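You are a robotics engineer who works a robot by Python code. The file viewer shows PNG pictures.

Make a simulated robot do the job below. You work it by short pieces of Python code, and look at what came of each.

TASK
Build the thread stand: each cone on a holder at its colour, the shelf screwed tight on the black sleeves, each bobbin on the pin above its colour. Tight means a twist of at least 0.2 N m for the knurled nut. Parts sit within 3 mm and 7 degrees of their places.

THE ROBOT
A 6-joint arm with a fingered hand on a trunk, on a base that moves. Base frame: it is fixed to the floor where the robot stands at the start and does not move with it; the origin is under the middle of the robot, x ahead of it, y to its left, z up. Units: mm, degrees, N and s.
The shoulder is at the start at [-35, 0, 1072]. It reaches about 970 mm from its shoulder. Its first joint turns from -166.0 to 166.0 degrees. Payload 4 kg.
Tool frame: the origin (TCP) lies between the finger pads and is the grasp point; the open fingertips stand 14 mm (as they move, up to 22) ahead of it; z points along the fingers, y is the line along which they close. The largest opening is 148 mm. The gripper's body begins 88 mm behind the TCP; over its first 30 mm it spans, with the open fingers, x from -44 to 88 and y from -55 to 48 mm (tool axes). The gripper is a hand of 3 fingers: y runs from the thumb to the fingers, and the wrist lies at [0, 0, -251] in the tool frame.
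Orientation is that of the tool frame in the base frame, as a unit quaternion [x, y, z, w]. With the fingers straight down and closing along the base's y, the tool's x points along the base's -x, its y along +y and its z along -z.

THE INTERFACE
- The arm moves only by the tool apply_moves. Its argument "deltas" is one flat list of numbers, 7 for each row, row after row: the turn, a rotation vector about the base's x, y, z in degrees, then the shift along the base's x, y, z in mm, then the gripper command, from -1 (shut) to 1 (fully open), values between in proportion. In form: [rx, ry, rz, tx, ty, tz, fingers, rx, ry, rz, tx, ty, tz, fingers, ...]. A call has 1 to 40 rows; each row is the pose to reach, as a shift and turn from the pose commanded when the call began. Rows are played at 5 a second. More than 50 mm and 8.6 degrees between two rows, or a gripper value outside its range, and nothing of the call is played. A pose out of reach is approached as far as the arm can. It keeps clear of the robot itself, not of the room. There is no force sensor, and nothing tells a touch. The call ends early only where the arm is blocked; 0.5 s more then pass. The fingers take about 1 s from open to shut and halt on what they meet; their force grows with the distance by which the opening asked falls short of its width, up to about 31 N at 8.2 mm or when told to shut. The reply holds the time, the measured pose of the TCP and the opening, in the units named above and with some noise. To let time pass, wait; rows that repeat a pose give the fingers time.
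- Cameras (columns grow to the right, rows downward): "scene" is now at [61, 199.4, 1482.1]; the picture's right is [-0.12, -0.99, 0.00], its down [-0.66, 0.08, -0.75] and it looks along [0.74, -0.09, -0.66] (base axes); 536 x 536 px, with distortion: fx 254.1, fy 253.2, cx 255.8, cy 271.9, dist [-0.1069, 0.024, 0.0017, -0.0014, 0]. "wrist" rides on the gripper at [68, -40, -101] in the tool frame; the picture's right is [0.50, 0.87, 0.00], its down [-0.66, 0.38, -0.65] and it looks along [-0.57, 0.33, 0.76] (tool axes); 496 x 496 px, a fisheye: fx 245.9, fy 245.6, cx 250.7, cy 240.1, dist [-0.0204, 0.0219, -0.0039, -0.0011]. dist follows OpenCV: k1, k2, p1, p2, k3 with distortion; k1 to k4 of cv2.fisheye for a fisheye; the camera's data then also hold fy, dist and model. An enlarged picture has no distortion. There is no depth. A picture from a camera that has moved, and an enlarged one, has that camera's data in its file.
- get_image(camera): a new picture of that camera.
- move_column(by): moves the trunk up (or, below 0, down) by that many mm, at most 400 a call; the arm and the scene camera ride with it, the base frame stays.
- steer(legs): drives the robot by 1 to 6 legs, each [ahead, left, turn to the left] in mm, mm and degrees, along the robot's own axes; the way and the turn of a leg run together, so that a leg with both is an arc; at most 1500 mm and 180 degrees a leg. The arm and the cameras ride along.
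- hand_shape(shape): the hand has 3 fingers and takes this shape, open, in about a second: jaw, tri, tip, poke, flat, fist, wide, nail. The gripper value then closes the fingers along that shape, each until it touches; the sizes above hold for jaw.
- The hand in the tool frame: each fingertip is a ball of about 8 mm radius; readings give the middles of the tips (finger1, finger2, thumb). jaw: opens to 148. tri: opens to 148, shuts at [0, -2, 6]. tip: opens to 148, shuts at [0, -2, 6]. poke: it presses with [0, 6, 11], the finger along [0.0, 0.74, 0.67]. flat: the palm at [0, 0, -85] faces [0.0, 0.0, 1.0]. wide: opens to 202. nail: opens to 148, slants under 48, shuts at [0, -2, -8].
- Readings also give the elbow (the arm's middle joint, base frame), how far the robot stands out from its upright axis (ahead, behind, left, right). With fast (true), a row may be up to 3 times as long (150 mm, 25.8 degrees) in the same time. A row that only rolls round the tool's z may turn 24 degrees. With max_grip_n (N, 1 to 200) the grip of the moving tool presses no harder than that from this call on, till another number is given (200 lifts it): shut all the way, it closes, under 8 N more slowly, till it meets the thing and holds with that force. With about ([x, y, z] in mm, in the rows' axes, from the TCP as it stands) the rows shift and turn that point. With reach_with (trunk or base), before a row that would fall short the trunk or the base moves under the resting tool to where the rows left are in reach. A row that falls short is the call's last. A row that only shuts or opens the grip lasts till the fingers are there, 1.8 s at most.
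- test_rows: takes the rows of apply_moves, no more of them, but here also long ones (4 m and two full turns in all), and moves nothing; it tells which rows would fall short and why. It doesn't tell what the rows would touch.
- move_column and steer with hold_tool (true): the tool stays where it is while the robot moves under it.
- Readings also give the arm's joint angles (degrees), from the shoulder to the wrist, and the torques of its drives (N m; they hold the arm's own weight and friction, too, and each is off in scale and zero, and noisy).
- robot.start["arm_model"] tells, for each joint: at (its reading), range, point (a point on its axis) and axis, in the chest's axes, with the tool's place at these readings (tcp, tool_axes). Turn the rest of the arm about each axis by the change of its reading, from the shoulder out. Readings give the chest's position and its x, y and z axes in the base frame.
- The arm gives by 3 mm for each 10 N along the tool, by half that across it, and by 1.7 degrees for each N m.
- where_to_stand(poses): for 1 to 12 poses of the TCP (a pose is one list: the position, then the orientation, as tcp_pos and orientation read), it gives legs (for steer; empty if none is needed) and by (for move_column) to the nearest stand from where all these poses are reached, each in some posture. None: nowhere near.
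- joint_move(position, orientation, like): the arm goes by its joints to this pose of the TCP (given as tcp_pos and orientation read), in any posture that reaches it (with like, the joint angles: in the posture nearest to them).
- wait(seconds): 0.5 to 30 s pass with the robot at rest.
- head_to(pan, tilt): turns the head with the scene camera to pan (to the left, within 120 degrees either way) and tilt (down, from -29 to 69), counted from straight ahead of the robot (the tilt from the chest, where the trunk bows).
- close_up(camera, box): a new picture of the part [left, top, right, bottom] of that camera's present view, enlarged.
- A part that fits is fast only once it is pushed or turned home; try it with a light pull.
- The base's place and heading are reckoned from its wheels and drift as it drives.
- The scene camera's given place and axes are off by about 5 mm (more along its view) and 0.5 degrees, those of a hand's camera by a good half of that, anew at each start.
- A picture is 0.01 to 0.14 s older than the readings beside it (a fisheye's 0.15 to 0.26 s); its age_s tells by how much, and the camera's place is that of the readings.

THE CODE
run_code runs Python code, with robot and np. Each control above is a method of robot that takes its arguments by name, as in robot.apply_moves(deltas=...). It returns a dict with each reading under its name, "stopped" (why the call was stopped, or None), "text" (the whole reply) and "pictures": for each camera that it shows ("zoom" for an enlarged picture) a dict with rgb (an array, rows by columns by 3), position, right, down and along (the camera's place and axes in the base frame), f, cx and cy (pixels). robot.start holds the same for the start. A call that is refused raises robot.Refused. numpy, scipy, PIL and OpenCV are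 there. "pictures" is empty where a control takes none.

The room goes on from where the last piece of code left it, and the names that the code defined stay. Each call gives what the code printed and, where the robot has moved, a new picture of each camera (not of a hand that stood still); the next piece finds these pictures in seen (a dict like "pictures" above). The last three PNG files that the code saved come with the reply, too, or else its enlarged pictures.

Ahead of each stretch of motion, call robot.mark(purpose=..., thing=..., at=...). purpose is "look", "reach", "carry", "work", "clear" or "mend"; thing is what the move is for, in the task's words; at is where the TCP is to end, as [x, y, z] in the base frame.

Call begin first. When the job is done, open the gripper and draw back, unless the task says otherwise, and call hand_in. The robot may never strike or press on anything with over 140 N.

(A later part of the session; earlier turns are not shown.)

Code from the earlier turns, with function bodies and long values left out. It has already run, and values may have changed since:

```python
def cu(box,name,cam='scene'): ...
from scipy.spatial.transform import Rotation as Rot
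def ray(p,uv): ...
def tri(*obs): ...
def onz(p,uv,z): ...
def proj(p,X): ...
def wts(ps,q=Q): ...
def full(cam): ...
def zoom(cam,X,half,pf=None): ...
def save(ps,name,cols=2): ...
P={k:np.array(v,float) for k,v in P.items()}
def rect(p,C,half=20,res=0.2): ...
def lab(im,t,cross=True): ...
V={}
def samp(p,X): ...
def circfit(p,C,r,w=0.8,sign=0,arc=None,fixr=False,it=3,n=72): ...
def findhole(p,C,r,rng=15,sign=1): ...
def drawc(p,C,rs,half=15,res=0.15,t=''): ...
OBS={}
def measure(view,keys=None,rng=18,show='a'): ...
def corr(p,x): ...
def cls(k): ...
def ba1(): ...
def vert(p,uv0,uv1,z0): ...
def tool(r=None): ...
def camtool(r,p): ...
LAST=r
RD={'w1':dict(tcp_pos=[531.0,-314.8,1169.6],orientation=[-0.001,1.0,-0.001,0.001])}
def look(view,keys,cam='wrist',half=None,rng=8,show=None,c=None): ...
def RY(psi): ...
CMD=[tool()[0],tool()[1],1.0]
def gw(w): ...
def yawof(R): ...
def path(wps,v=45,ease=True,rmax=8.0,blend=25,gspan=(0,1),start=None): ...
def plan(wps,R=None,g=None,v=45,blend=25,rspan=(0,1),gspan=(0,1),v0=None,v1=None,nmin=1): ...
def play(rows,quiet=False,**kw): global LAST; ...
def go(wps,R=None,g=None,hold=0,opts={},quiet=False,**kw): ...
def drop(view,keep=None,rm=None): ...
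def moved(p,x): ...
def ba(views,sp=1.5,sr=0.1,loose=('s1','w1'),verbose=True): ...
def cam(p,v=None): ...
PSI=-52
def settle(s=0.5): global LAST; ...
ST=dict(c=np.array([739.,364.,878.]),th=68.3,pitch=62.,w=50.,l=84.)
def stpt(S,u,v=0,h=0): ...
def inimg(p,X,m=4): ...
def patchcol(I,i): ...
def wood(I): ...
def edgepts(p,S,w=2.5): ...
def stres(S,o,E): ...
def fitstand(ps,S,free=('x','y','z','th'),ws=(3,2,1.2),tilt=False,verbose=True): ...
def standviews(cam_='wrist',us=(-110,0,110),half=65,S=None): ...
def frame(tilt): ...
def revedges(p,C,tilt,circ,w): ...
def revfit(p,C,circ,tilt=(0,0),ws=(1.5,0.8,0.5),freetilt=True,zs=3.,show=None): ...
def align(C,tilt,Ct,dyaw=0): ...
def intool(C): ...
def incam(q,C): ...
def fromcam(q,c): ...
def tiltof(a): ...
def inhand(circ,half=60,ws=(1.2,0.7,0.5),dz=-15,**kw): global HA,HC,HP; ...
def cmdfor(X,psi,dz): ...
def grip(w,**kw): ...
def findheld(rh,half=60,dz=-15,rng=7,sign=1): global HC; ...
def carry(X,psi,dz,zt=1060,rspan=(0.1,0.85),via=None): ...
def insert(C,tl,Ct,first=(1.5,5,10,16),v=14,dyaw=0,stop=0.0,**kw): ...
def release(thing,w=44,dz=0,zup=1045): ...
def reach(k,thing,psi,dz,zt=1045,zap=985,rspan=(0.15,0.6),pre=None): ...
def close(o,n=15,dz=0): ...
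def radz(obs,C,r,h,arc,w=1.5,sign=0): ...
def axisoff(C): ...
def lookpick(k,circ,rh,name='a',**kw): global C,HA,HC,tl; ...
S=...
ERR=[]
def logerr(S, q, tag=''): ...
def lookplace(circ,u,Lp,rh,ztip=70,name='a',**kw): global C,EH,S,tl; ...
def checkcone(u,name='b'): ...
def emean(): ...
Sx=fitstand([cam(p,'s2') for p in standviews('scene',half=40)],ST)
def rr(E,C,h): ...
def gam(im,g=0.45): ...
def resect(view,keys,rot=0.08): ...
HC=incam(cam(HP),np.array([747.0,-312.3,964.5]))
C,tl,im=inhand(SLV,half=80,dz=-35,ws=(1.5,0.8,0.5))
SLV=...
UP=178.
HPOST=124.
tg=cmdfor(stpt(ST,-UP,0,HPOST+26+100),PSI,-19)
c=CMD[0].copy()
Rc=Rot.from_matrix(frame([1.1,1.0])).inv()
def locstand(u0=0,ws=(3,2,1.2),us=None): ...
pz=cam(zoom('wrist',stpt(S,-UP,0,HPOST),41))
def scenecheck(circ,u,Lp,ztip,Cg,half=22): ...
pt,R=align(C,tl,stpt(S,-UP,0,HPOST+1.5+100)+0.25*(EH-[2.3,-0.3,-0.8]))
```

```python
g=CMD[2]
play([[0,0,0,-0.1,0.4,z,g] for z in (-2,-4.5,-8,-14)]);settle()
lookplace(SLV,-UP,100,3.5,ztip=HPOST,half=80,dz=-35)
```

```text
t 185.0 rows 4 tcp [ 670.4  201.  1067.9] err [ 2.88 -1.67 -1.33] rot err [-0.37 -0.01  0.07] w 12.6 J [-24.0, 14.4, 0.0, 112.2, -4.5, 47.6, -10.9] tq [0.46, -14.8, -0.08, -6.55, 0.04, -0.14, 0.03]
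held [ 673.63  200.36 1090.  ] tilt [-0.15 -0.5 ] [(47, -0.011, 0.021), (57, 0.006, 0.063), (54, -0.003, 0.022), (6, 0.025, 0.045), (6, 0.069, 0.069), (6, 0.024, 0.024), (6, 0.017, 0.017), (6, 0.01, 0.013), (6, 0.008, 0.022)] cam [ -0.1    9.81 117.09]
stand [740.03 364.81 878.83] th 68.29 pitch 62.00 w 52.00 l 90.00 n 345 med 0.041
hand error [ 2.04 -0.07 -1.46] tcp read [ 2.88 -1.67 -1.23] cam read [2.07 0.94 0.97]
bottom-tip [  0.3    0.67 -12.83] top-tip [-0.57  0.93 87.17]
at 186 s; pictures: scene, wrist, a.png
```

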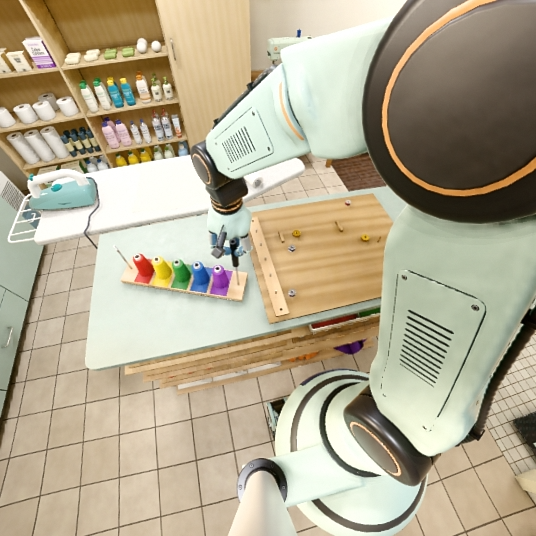

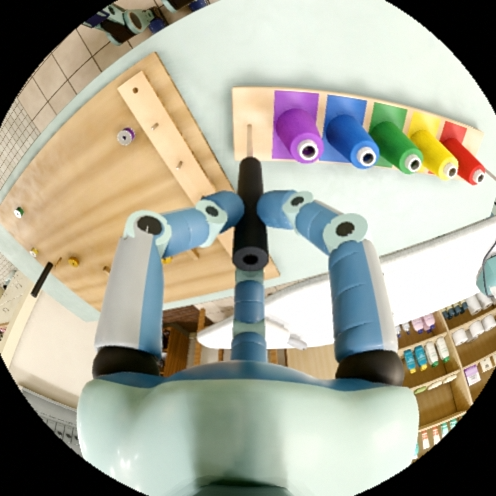

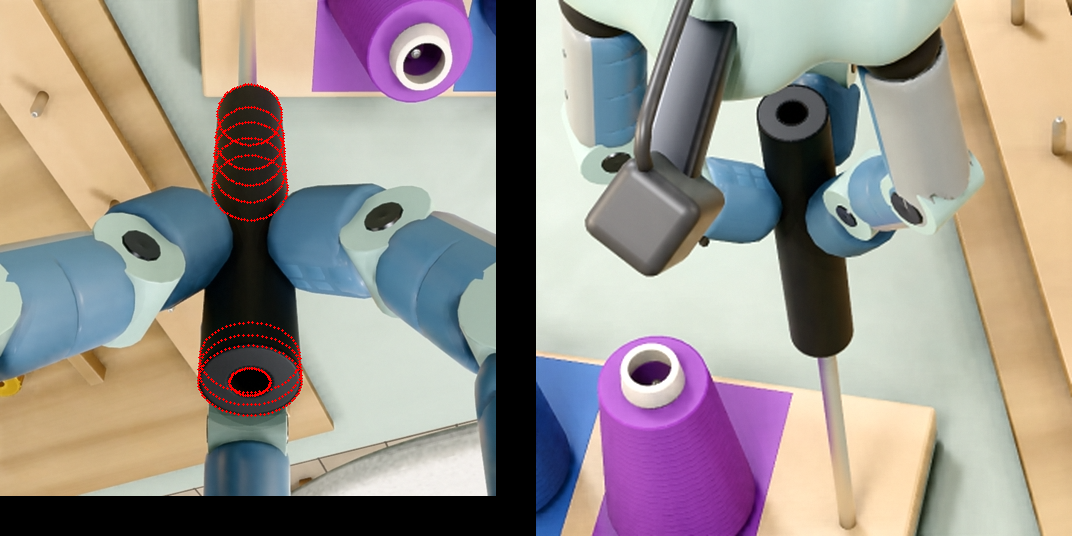

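```python
insert(C,tl,stpt(S,-UP,0,100.0)+[0,0.3,-0.3],first=(5,16),v=18)
lookplace(SLV,-UP,100,3.5,ztip=0,half=80,dz=-35)
```

```text
t 187.8 rows 9 tcp [671.3 200.  957.6] err [ 3.4  -2.1  -0.19] rot err [-0.11  0.06 -0.08] w 13.0 J [-23.0, 26.2, 0.0, 116.3, -4.7, 32.1, -10.9] tq [0.62, -17.09, -0.13, -5.4, -0.06, -0.24, 0.06]
held [675.14 193.81 971.66] tilt [1.25 1.33] [(47, -0.001, 0.176), (55, -0.06, 0.239), (53, 0.013, 0.236), (6, 0.014, 0.213), (6, 0.19, 0.261), (6, 0.141, 0.141), (6, -0.256, 0.519), (6, -0.165, 0.174), (6, -0.052, 0.137)] cam [ -3.42   7.48 122.99]
stand [739.48 363.6  877.19] th 68.18 pitch 62.00 w 52.00 l 90.00 n 214 med 0.022
hand error [ 3.07 -1.33 -0.12] tcp read [ 3.5  -2.1  -0.09] cam read [ 2.55 -1.53  0.67]
bottom-tip [-0.5  -2.35 -5.48] top-tip [ 1.82 -4.54 94.47]
at 188 s; pictures: scene, wrist, a.png
```

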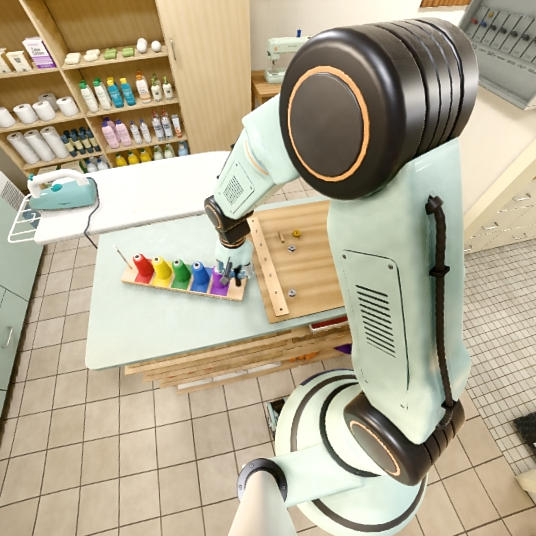

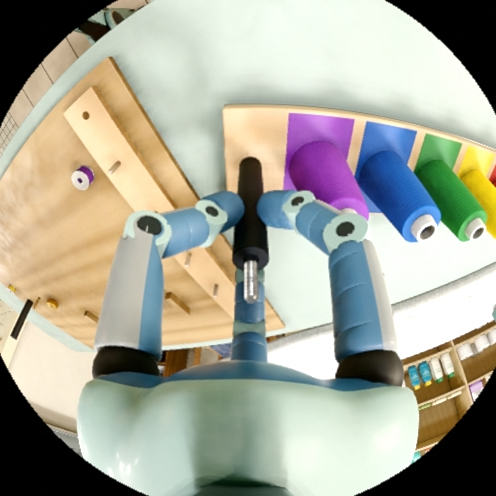

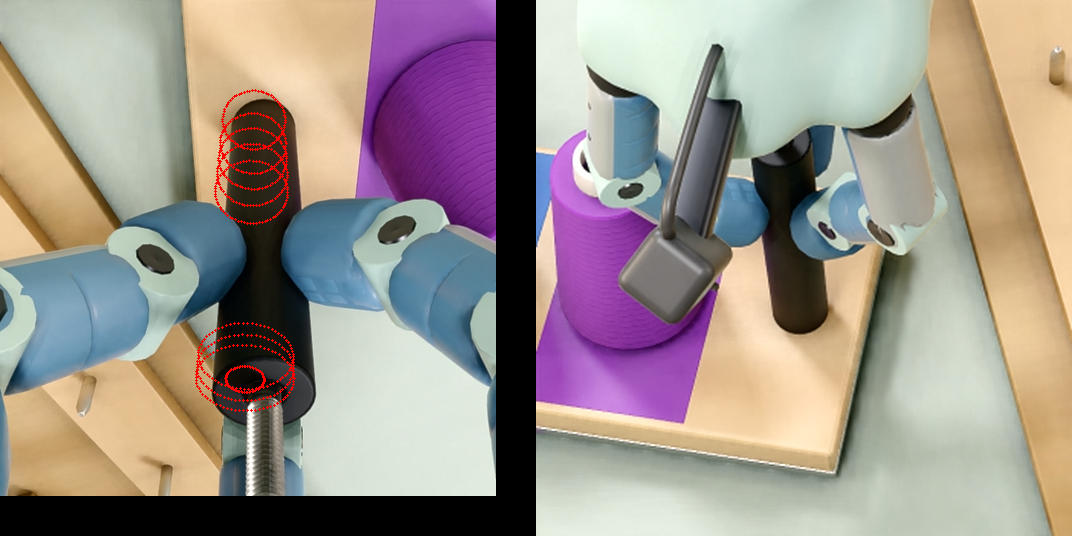

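```python
release("black sleeve",w=44)
reach('s2',"black sleeve",PSI,-20,zt=1045,zap=1010)
o=lookpick('s2',SLV,3.5,half=80,dz=-35)
save([zoom('scene',stpt(ST,-UP,0,60),25)],'b')
```

```text
t 193.7 rows 19 tcp [ 745.7 -374.4  945.8] err [ 3.52 -1.29 -0.71] rot err [ 0.05 -0.15  0.2 ] w 46.0 J [39.8, 51.0, 0.0, 69.6, 3.2, 56.3, -79.4] tq [1.51, -23.47, -0.22, -6.72, -0.04, -0.07, 0.09]
held [ 748.06 -375.41  965.09] tilt [0.09 0.39] [(47, -0.01, 0.013), (57, -0.001, 0.051), (54, -0.001, 0.019), (6, 0.035, 0.035), (6, 0.055, 0.055), (6, 0.025, 0.025), (6, 0.013, 0.013), (6, -0.011, 0.012), (6, -0.056, 0.056)] cam [ -0.21   7.92 116.81]
offset from axis [ 0.32 -0.81  0.  ] top above TCP 18.641988131148636
at 194 s; pictures: scene, wrist, a.png, b.png
```

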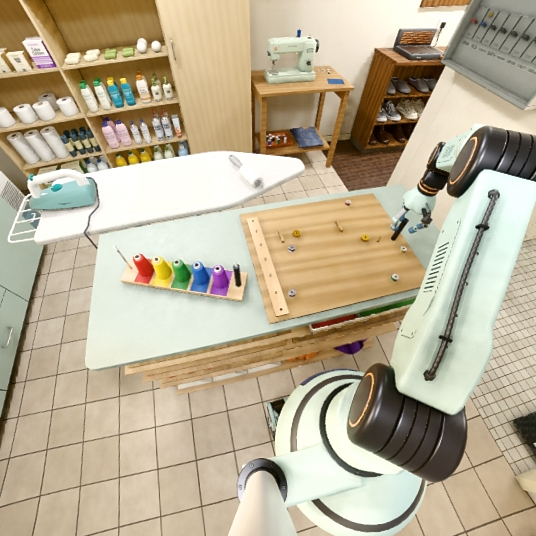

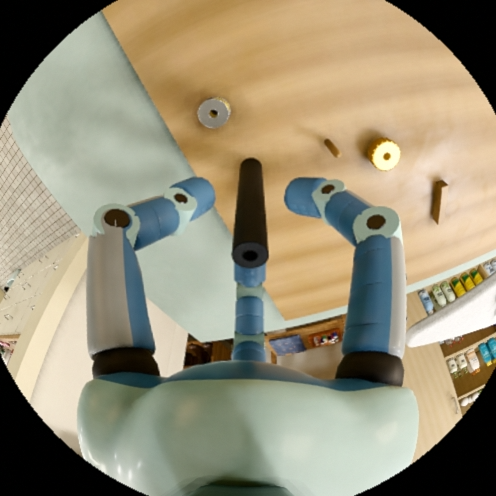

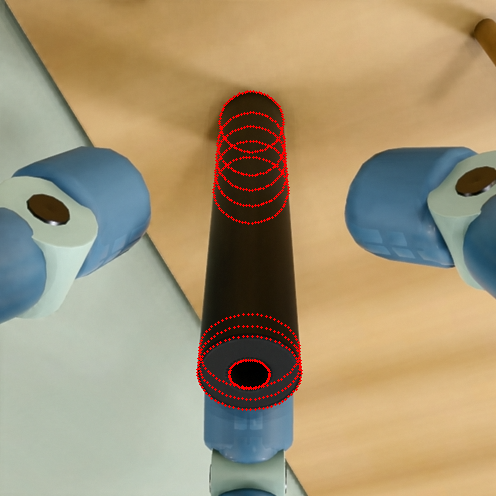

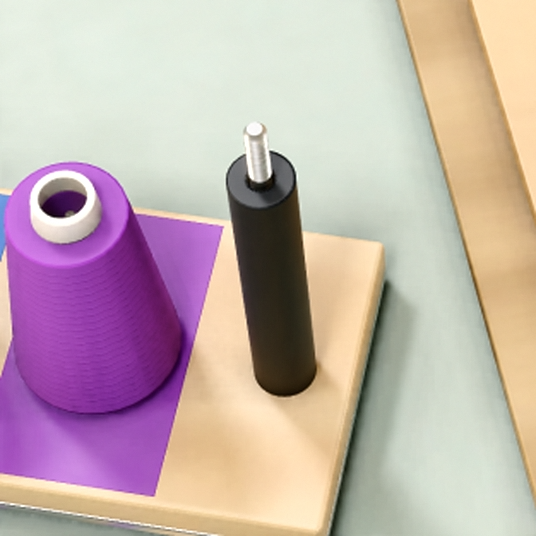

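```python
close(o*0.8,n=18)
robot.mark(purpose="carry",thing="black sleeve",at=cmdfor(stpt(ST,UP,0,100),PSI,-19).tolist())
c=CMD[0].copy()
go([[c[0],c[1],1050],[c[0]+10,c[1]+170,1085]],blend=[45],v0=10)
before=dict(LAST);tb,Rb=tool();cb=[CMD[0].copy(),CMD[1]]
r=robot.steer(legs=[[-2,135,0]]);LAST=r;print(r['text']);settle(1.5);print(LAST['tcp_pos'],LAST['robot x, y, heading'],LAST['chest position'])
```

```text
t 196.2 rows 1 tcp [ 745.9 -374.3  945.6] err [ 3.72 -1.19 -0.91] rot err [ 0.   -0.26  0.2 ] w 16.6 J [39.7, 51.0, 0.0, 69.7, 3.2, 56.1, -79.4] tq [1.83, -23.56, -0.19, -6.83, -0.01, 0.0, 0.01]
[[10.4, 5.6, 4.6], [-12.9, 7.2, 5.2], [0.0, -13.6, 4.1]]
t 198.5 rows 9 tcp [ 751.3 -207.1 1085.3] err [-0.88 -3.99  0.3 ] rot err [-0.05  0.15  0.2 ] w 16.6 J [26.0, 28.1, 0.0, 86.5, 1.8, 61.9, -64.7] tq [1.62, -18.49, -0.11, -7.65, 0.08, 0.07, 0.01]
time: 200.8
tcp_pos: [750.1, -72.8, 1085.4]
orientation: [0.436, 0.9, 0.0, -0.001]
width: 16.6
shape: jaw
fingertips: [[11.0, 6.2, 4.2], [-12.1, 7.2, 6.2], [0.0, -13.6, 4.1]]
joint angles: [26.0, 28.2, 0.0, 86.4, 1.9, 62.0, -64.8]
joint torques: [1.27, -18.96, -0.13, -7.36, 0.02, 0.01, 0.04]
elbow: [461.8, 71.8, 1466.9]
trunk travel left (down, up): [-316.0, 1.0]
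robot x, y, heading: [259.5, 165.4, 0.4]
stands out: [548.0, 260.0, 346.0, 290.0]
chest position: [219.3, 160.5, 1169.2]
chest axes: [[0.9975, 0.006, -0.0699], [-0.006, 1.0, 0.0002], [0.0699, 0.0002, 0.9976]]
head pan, tilt: [-12.0, 58.1]
[750.1, -72.5, 1085.4] [259.5, 165.5, 0.4] [219.3, 160.9, 1169.2]
at 202 s; pictures: scene, wrist
```

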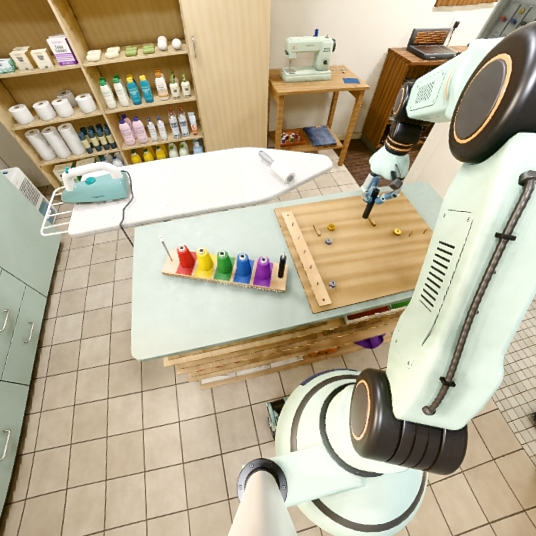

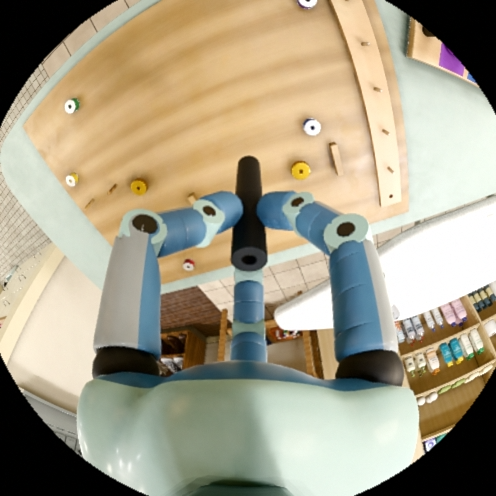

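```python
def chestyaw(r): a=r['chest axes'][0];return np.arctan2(a[1],a[0])
def ride(before):
    dy=chestyaw(LAST)-chestyaw(before);Rz=Rot.from_euler('z',dy)
    CMD[0]=np.array(LAST['chest position'])+Rz.apply(CMD[0]-np.array(before['chest position']));CMD[1]=Rz*CMD[1]
    print('cmd',CMD[0],'tcp',LAST['tcp_pos'],yawof(CMD[1]),yawof(tool()[1]))
ride(before)
left=['n1','n2','bP','bB','bR','o1','o2','bG','bY']
look('s3',left,'scene',show='a',rng=10)
Sx2=fitstand([cam(p,'s2') for p in standviews('scene',half=40)],ST,ws=(5,3,2,1.2))
print(Sx2['c']-Sx['c'],Sx2['th']-Sx['th'])
for k in left:
    if ('s3',k) in OBS:
        p,uv,_=OBS['s3',k];print(k,onz(cam(p,'s2'),uv,P[k][2])-P[k])
look('w7',left,show='b',rng=10)
for k in left:
    if ('w7',k) in OBS:
        p,uv,_=OBS['w7',k];print(k,onz(cam(p),uv,P[k][2])-P[k])
```

```text
cmd [ 749.05  -67.56 1085.1 ] tcp [750.1, -72.5, 1085.4] -51.908099512429814 -51.69526539831596
stand [740.02 365.67 875.74] th 68.27 pitch 62.00 w 52.00 l 90.00 n 472 med 0.066
[-0.81  1.91  0.14] -0.020892700644509432
n1 [-0.63  2.47  0.  ]
n2 [-0.65  2.57  0.  ]
bP [-0.63  2.51  0.  ]
bB [-0.8   2.48  0.  ]
bR [ 0.64 -3.95  0.  ]
o1 [-0.92  2.37 -0.  ]
o2 [-0.74  2.51  0.  ]
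bG [-12.85   8.22   0.  ]
bY [-8.87 14.66  0.  ]
n1 [0.53 0.87 0.  ]
n2 [0.49 1.   0.  ]
bB [0.54 0.88 0.  ]
bR [0.6  1.06 0.  ]
o2 [0.8  1.18 0.  ]
bG [0.75 1.07 0.  ]
bY [0.69 1.4  0.  ]
at 202 s; pictures: a.png, b.png
```

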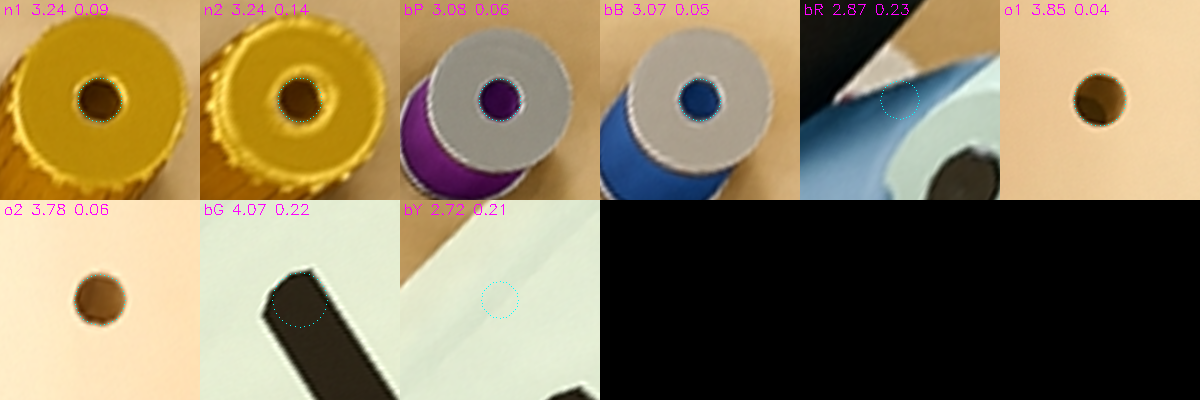

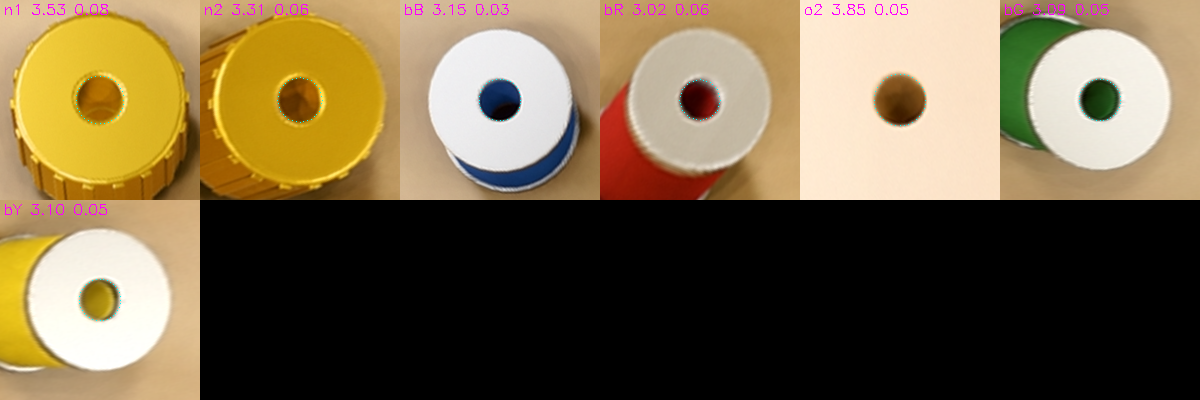

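```python
sh=np.array([-0.4,1.8,0])
for k in P: P[k]=P[k]+sh
ST['c']=ST['c']+sh;Sx=Sx2;ERR0=list(ERR);ERR.clear()
findheld(3.5);C,tl,im=inhand(SLV,half=80,dz=-35,ws=(2.5,1.5,0.8,0.5))
o,h=axisoff(C);print(o,h)
Rc=Rot.from_matrix(frame(tl)).inv()
tg=cmdfor(stpt(ST,UP,0,HPOST+22+100),PSI,-h)-o
go([[tg[0]-12,tg[1]-130,tg[2]+8],tg],Rc*CMD[1],blend=[80],rspan=(0.1,0.8));settle()
lookplace(SLV,UP,100,3.5,ztip=HPOST,half=80,dz=-35)
pz=cam(zoom('wrist',stpt(S,UP,0,HPOST),41))
save([drawc(pz,stpt(S,UP,0,HPOST),[2,3],8,0.04),drawc(cam(zoom('wrist',stpt(S,UP,0,0),41)),stpt(S,UP,0,0),[2.6],8,0.04)],'b')
```

```text
held [ 755.63  -76.24 1105.53] tilt [-0.15  2.32] [(47, -0.005, 0.017), (57, -0.004, 0.068), (54, 0.02, 0.199), (6, 0.135, 0.135), (6, 0.166, 0.166), (6, 0.207, 0.207), (6, 0.206, 0.206), (6, 0.214, 0.214), (6, 0.222, 0.232)] cam [ -0.72  10.   117.91]
[ 2.26 -2.11 -0.01] 19.185352933399695
t 206.2 rows 17 tcp [ 799.   527.2 1104.5] err [ 1.03 -6.84  1.28] rot err [-0.03  0.22 -0.04] w 14.3 J [-34.5, 45.4, 0.0, 53.0, -3.5, 76.6, -2.6] tq [0.43, -23.83, -0.12, -7.62, 0.11, -0.11, 0.02]
held [ 802.32  526.06 1123.24] tilt [ 0.25 -0.44] [(47, -0.0, 0.024), (57, -0.003, 0.041), (54, -0.001, 0.018), (6, 0.013, 0.015), (6, 0.037, 0.037), (6, 0.006, 0.013), (6, 0.017, 0.021), (6, -0.005, 0.017), (6, -0.004, 0.01)] cam [ -0.58   9.28 116.56]
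stand [738.85 366.39 876.77] th 68.24 pitch 62.00 w 52.00 l 90.00 n 405 med 0.038
hand error [ 2.34 -5.72  0.6 ] tcp read [ 1.03 -6.64  1.18] cam read [ 1.58 -4.93  0.97]
bottom-tip [-1.75 -5.2  22.47] top-tip [ -2.52  -5.64 122.47]
at 207 s; pictures: scene, wrist, a.png, b.png
```

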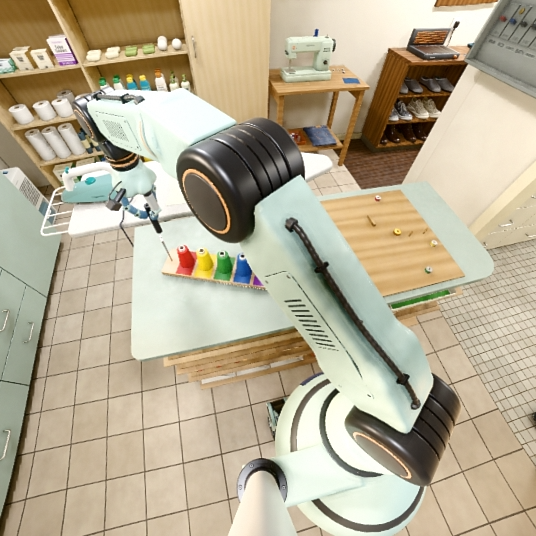

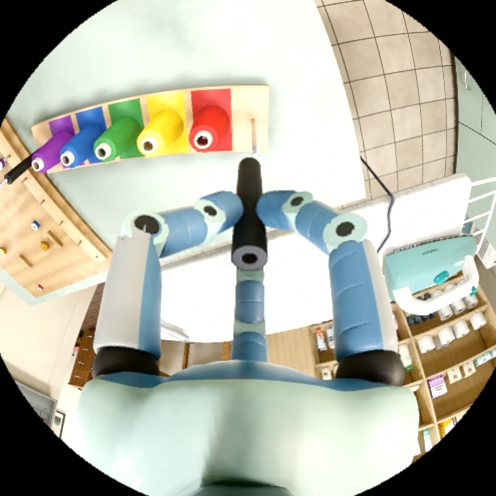

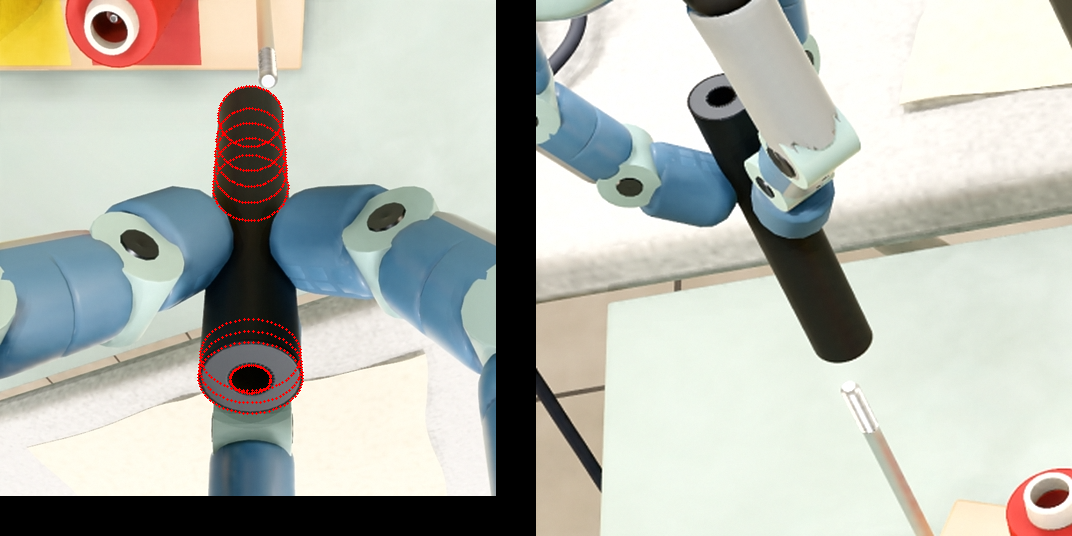

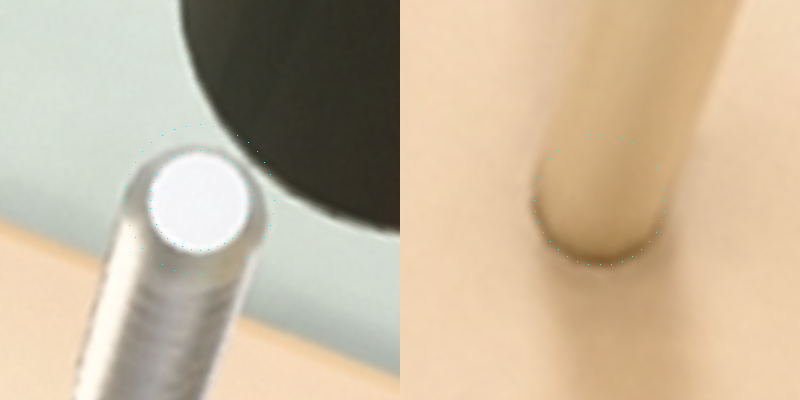

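```python
CMD[0]=CMD[0]+[0,-5.5,0];ERR.clear()
pt,R=align(C,tl,stpt(S,UP,0,HPOST+3+100))
go([pt],R,v=12);settle()
lookplace(SLV,UP,100,3.5,ztip=HPOST,half=80,dz=-35)
```

```text
t 208.0 rows 2 tcp [ 802.   535.1 1083.9] err [1.65 1.01 0.12] rot err [-0.04  0.29  0.1 ] w 14.4 J [-34.8, 47.7, 0.0, 51.9, -3.4, 75.9, -2.3] tq [0.02, -23.29, -0.25, -7.98, -0.03, 0.11, 0.09]
held [ 804.9   532.11 1104.61] tilt [-0.08 -0.43] [(47, 0.007, 0.042), (57, 0.001, 0.027), (54, 0.002, 0.024), (6, 0.002, 0.019), (6, 0.045, 0.045), (6, 0.019, 0.019), (6, -0.005, 0.022), (6, 0.007, 0.014), (6, 0.011, 0.018)] cam [ -0.61   9.11 116.32]
stand [738.78 365.79 877.29] th 68.36 pitch 62.00 w 52.00 l 90.00 n 368 med 0.049
hand error [2.67 0.5  0.86] tcp read [1.55 0.81 0.42] cam read [1.85 0.69 1.75]
bottom-tip [1.22 0.74 3.32] top-tip [  0.48   0.87 103.31]
at 209 s; pictures: scene, wrist, a.png
```

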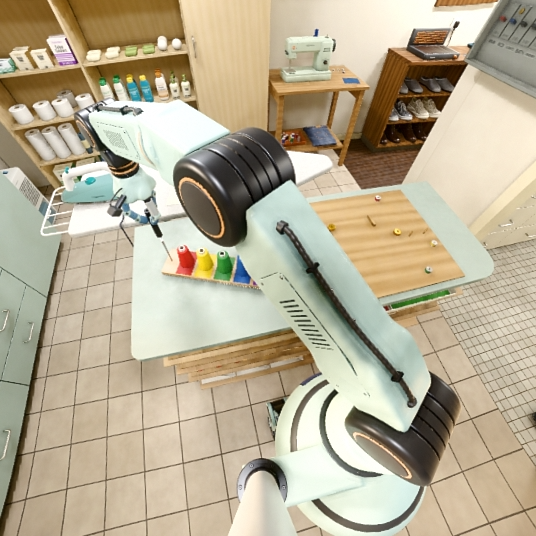

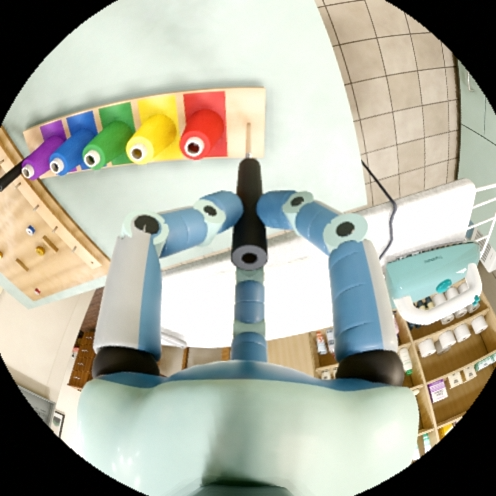

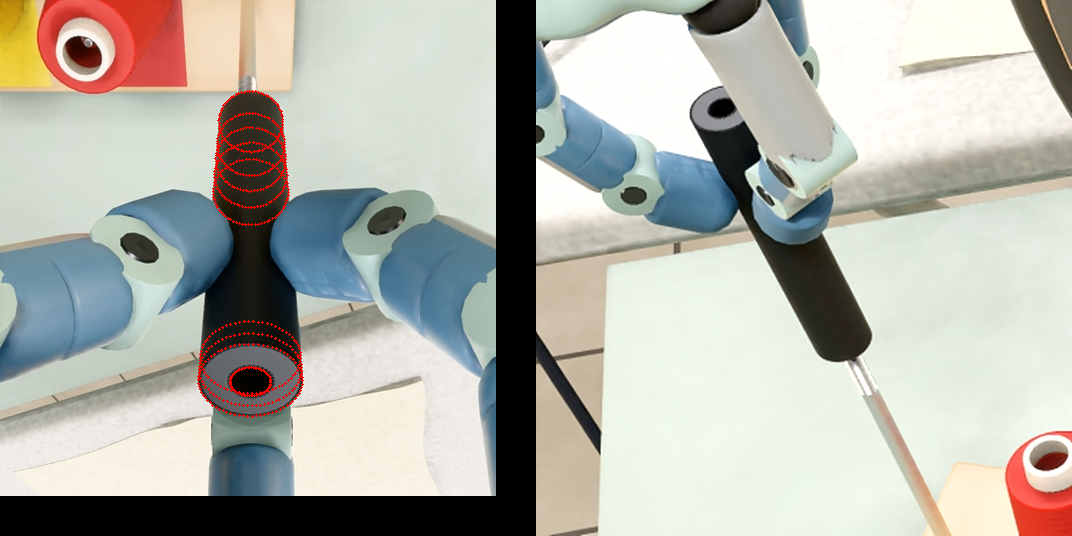

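```python
g=CMD[2]
play([[0,0,0,-1.0,-0.4,z,g] for z in (-1,-3,-5.5,-9,-15)]);settle()
lookplace(SLV,UP,100,3.5,ztip=HPOST,half=80,dz=-35)
```

```text
t 210.0 rows 5 tcp [ 799.5  532.8 1068.5] err [ 0.15 -0.89 -0.28] rot err [0.06 0.24 0.06] w 14.7 J [-34.8, 47.8, 0.0, 54.3, -3.5, 73.3, -2.2] tq [0.23, -24.23, -0.21, -7.6, 0.05, -0.11, 0.01]
held [ 803.07  532.3  1089.44] tilt [-0.21 -0.42] [(47, -0.01, 0.031), (57, 0.006, 0.028), (54, 0.003, 0.019), (6, 0.008, 0.02), (6, 0.037, 0.037), (6, 0.026, 0.026), (6, 0.008, 0.017), (6, 0.005, 0.017), (6, 0.005, 0.011)] cam [ -0.61   9.1  116.33]
stand [738.17 366.56 878.55] th 68.33 pitch 62.00 w 52.00 l 90.00 n 322 med 0.047
hand error [ 2.48  0.53 -0.61] tcp read [ 0.15 -1.09 -0.18] cam read [1.05 1.49 1.55]
bottom-tip [ -0.1   -0.04 -13.11] top-tip [-0.83  0.32 86.89]
at 211 s; pictures: scene, wrist, a.png
```

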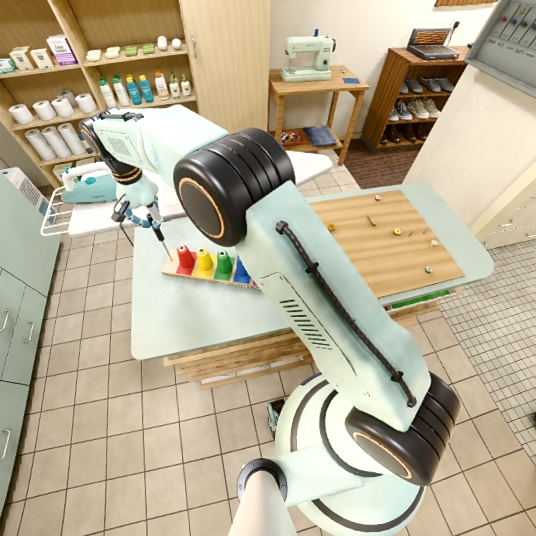

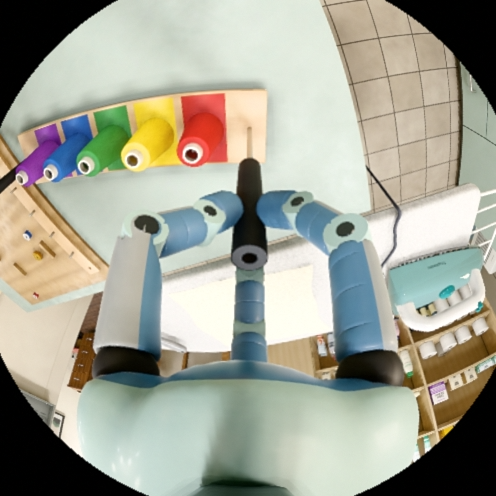

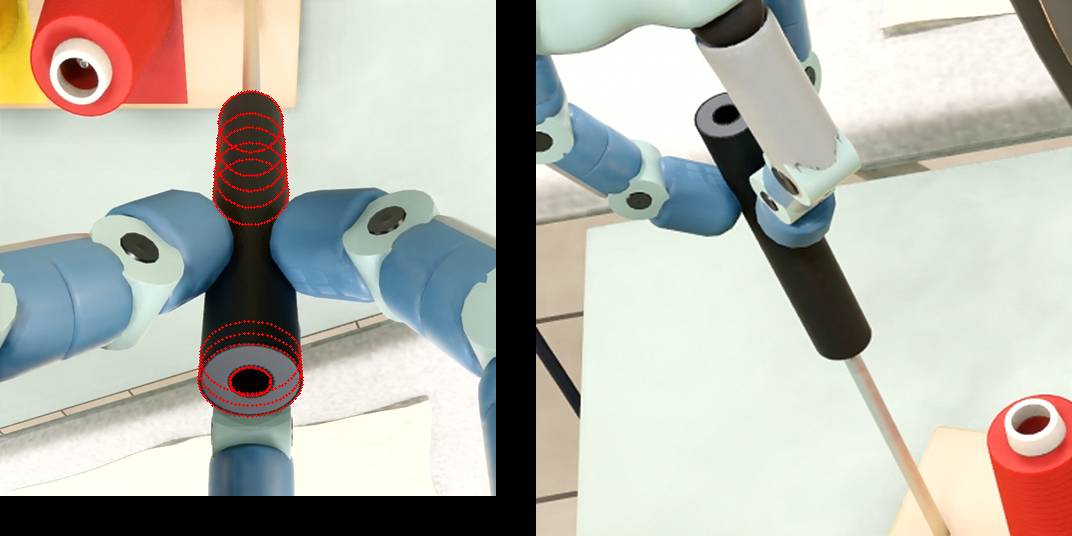

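```python
insert(C,tl*0,stpt(S,UP,0,100.0)+[-0.3,0.2,-0.2],first=(5,16),v=18)
S,ps=locstand(UP);EH=logerr(S,cam(ps[0]));q=cam(ps[0]);print('top-base',fromcam(q,HC)-stpt(S,UP))
save([zoom('wrist',fromcam(q,HC)-[0,0,35],80),zoom('scene',stpt(ST,UP,0,60),25)],'a')
SHm=(P['o1']+P['o2'])/2;print(SHm,P['o2']-P['o1'])
ZS=[V['s3']['o1'],V['s3']['o2']]
print(RD['s3']['full']['position'])
```

```text
t 212.8 rows 9 tcp [801.3 533.6 959.1] err [1.42 0.03 1.41] rot err [0.06 0.24 0.06] w 14.7 J [-34.4, 54.0, 0.0, 60.7, -3.8, 60.7, -1.7] tq [-0.26, -24.83, -0.08, -7.04, 0.12, -0.03, 0.05]
stand [739.11 366.82 877.81] th 68.28 pitch 62.00 w 52.00 l 90.00 n 179 med 0.026
hand error [2.21 0.29 2.12] tcp read [1.42 0.13 1.61] cam read [1.72 1.51 3.53]
top-base [ -0.75   0.07 102.48]
[745.84  99.44 874.45] [354.25   9.31   0.  ]
[ 292.8  356.7 1554.5]
at 213 s; pictures: scene, wrist, a.png
```

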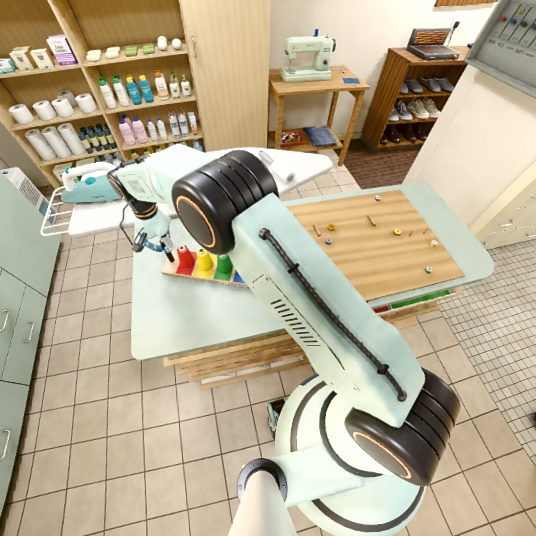

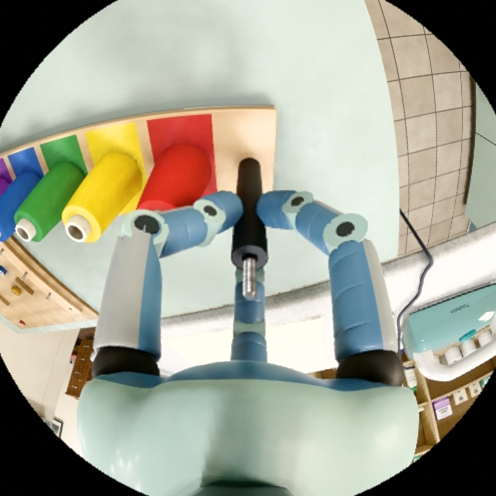

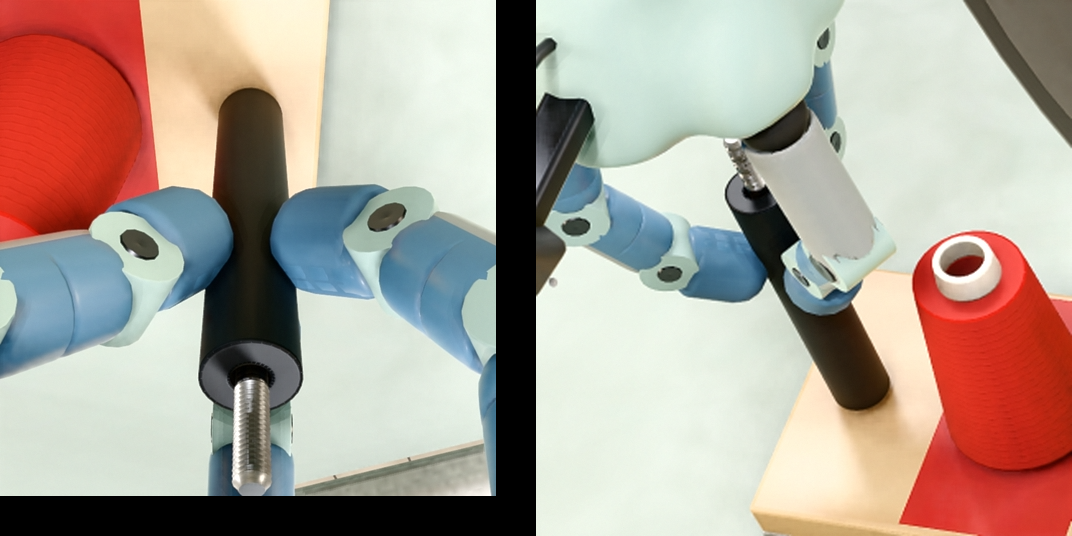

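```python
release("black sleeve",w=46,dz=-2)
SHa=np.degrees(np.arctan2(*(P['o2']-P['o1'])[1::-1]));print(SHa)
def shelfcmd(Cc,psi,z):
    return cmdfor(Cc+Rot.from_euler('z',psi,degrees=True).apply([0,8.5,0]),psi,0)*[1,1,0]+[0,0,z]
tg=shelfcmd(SHm,SHa,915)
robot.mark(purpose="reach",thing="shelf",at=[float(tg[0]),float(tg[1]),880.5])
c=CMD[0].copy()
rows=plan([[c[0],c[1],1040],[tg[0]+20,tg[1]+10,1040],[tg[0],tg[1],970],tg],RY(SHa),blend=[45,50,25],rspan=(0.13,0.75))
rows[4:,6]=gw(84)
print(np.round(rows[:,3:6]+CMD[0]).tolist())
r=robot.test_rows(deltas=[float(x) for x in rows.ravel()]);print(r['text'])
```

```text
1.5051691820881534
[[800.0, 534.0, 971.0], [800.0, 534.0, 999.0], [798.0, 517.0, 1033.0], [795.0, 476.0, 1040.0], [791.0, 434.0, 1040.0], [787.0, 392.0, 1040.0], [783.0, 350.0, 1040.0], [779.0, 308.0, 1040.0], [775.0, 265.0, 1040.0], [771.0, 223.0, 1040.0], [767.0, 181.0, 1040.0], [763.0, 139.0, 1037.0], [753.0, 111.0, 1009.0], [744.0, 107.0, 974.0], [741.0, 105.0, 946.0], [741.0, 105.0, 926.0], [741.0, 105.0, 915.0]]
every row is in reach
fingertips at the last pose, as now bent (base frame): [[714.0, 121.0, 911.0], [768.0, 122.0, 910.0], [743.0, 75.0, 910.0]]
at 215 s; pictures: scene, wrist
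```

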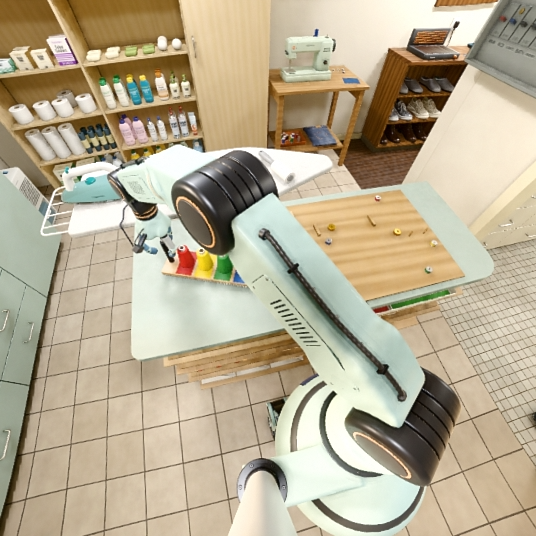

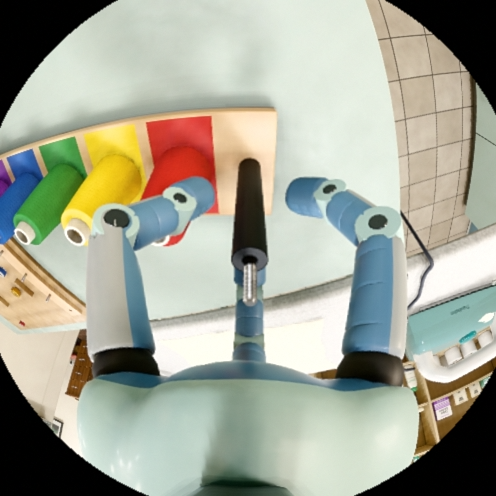

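```python
play(rows);settle()
pf=full('wrist');print(LAST['fingertips'])
def shpt(Sh,u,v=0,h=0):
    return Sh['c']+np.stack(np.broadcast_arrays(np.asarray(u,float),np.asarray(v,float),np.asarray(h,float)),-1)@Sh['R'].T
SH=dict(c=SHm.copy(),R=Rot.from_euler('z',SHa,degrees=True).as_matrix())
WZ=[zoom('wrist',shpt(SH,u,0,5),h,pf) for u,h in ((-62,60),(0,60),(90,45),(170,42))]
save(WZ,'a')
sf=full('scene');SZ=[zoom('scene',shpt(SH,u,0,0),22,sf) for u in (-160,-40,60,160)]
save(SZ,'b')
```

```text
t 219.2 rows 17 tcp [741.  103.7 915.9] err [-0.38 -1.76  0.9 ] rot err [-0.    0.11  0.1 ] w 84.0 J [6.8, 35.8, 0.0, 106.0, 0.6, 34.4, -98.6] tq [0.5, -19.13, -0.23, -5.39, -0.04, 0.07, 0.12]
[[43.3, 25.1, 5.8], [-43.3, 24.7, 5.4], [-0.7, -49.9, 5.9]]
at 220 s; pictures: scene, wrist, a.png, b.png
```

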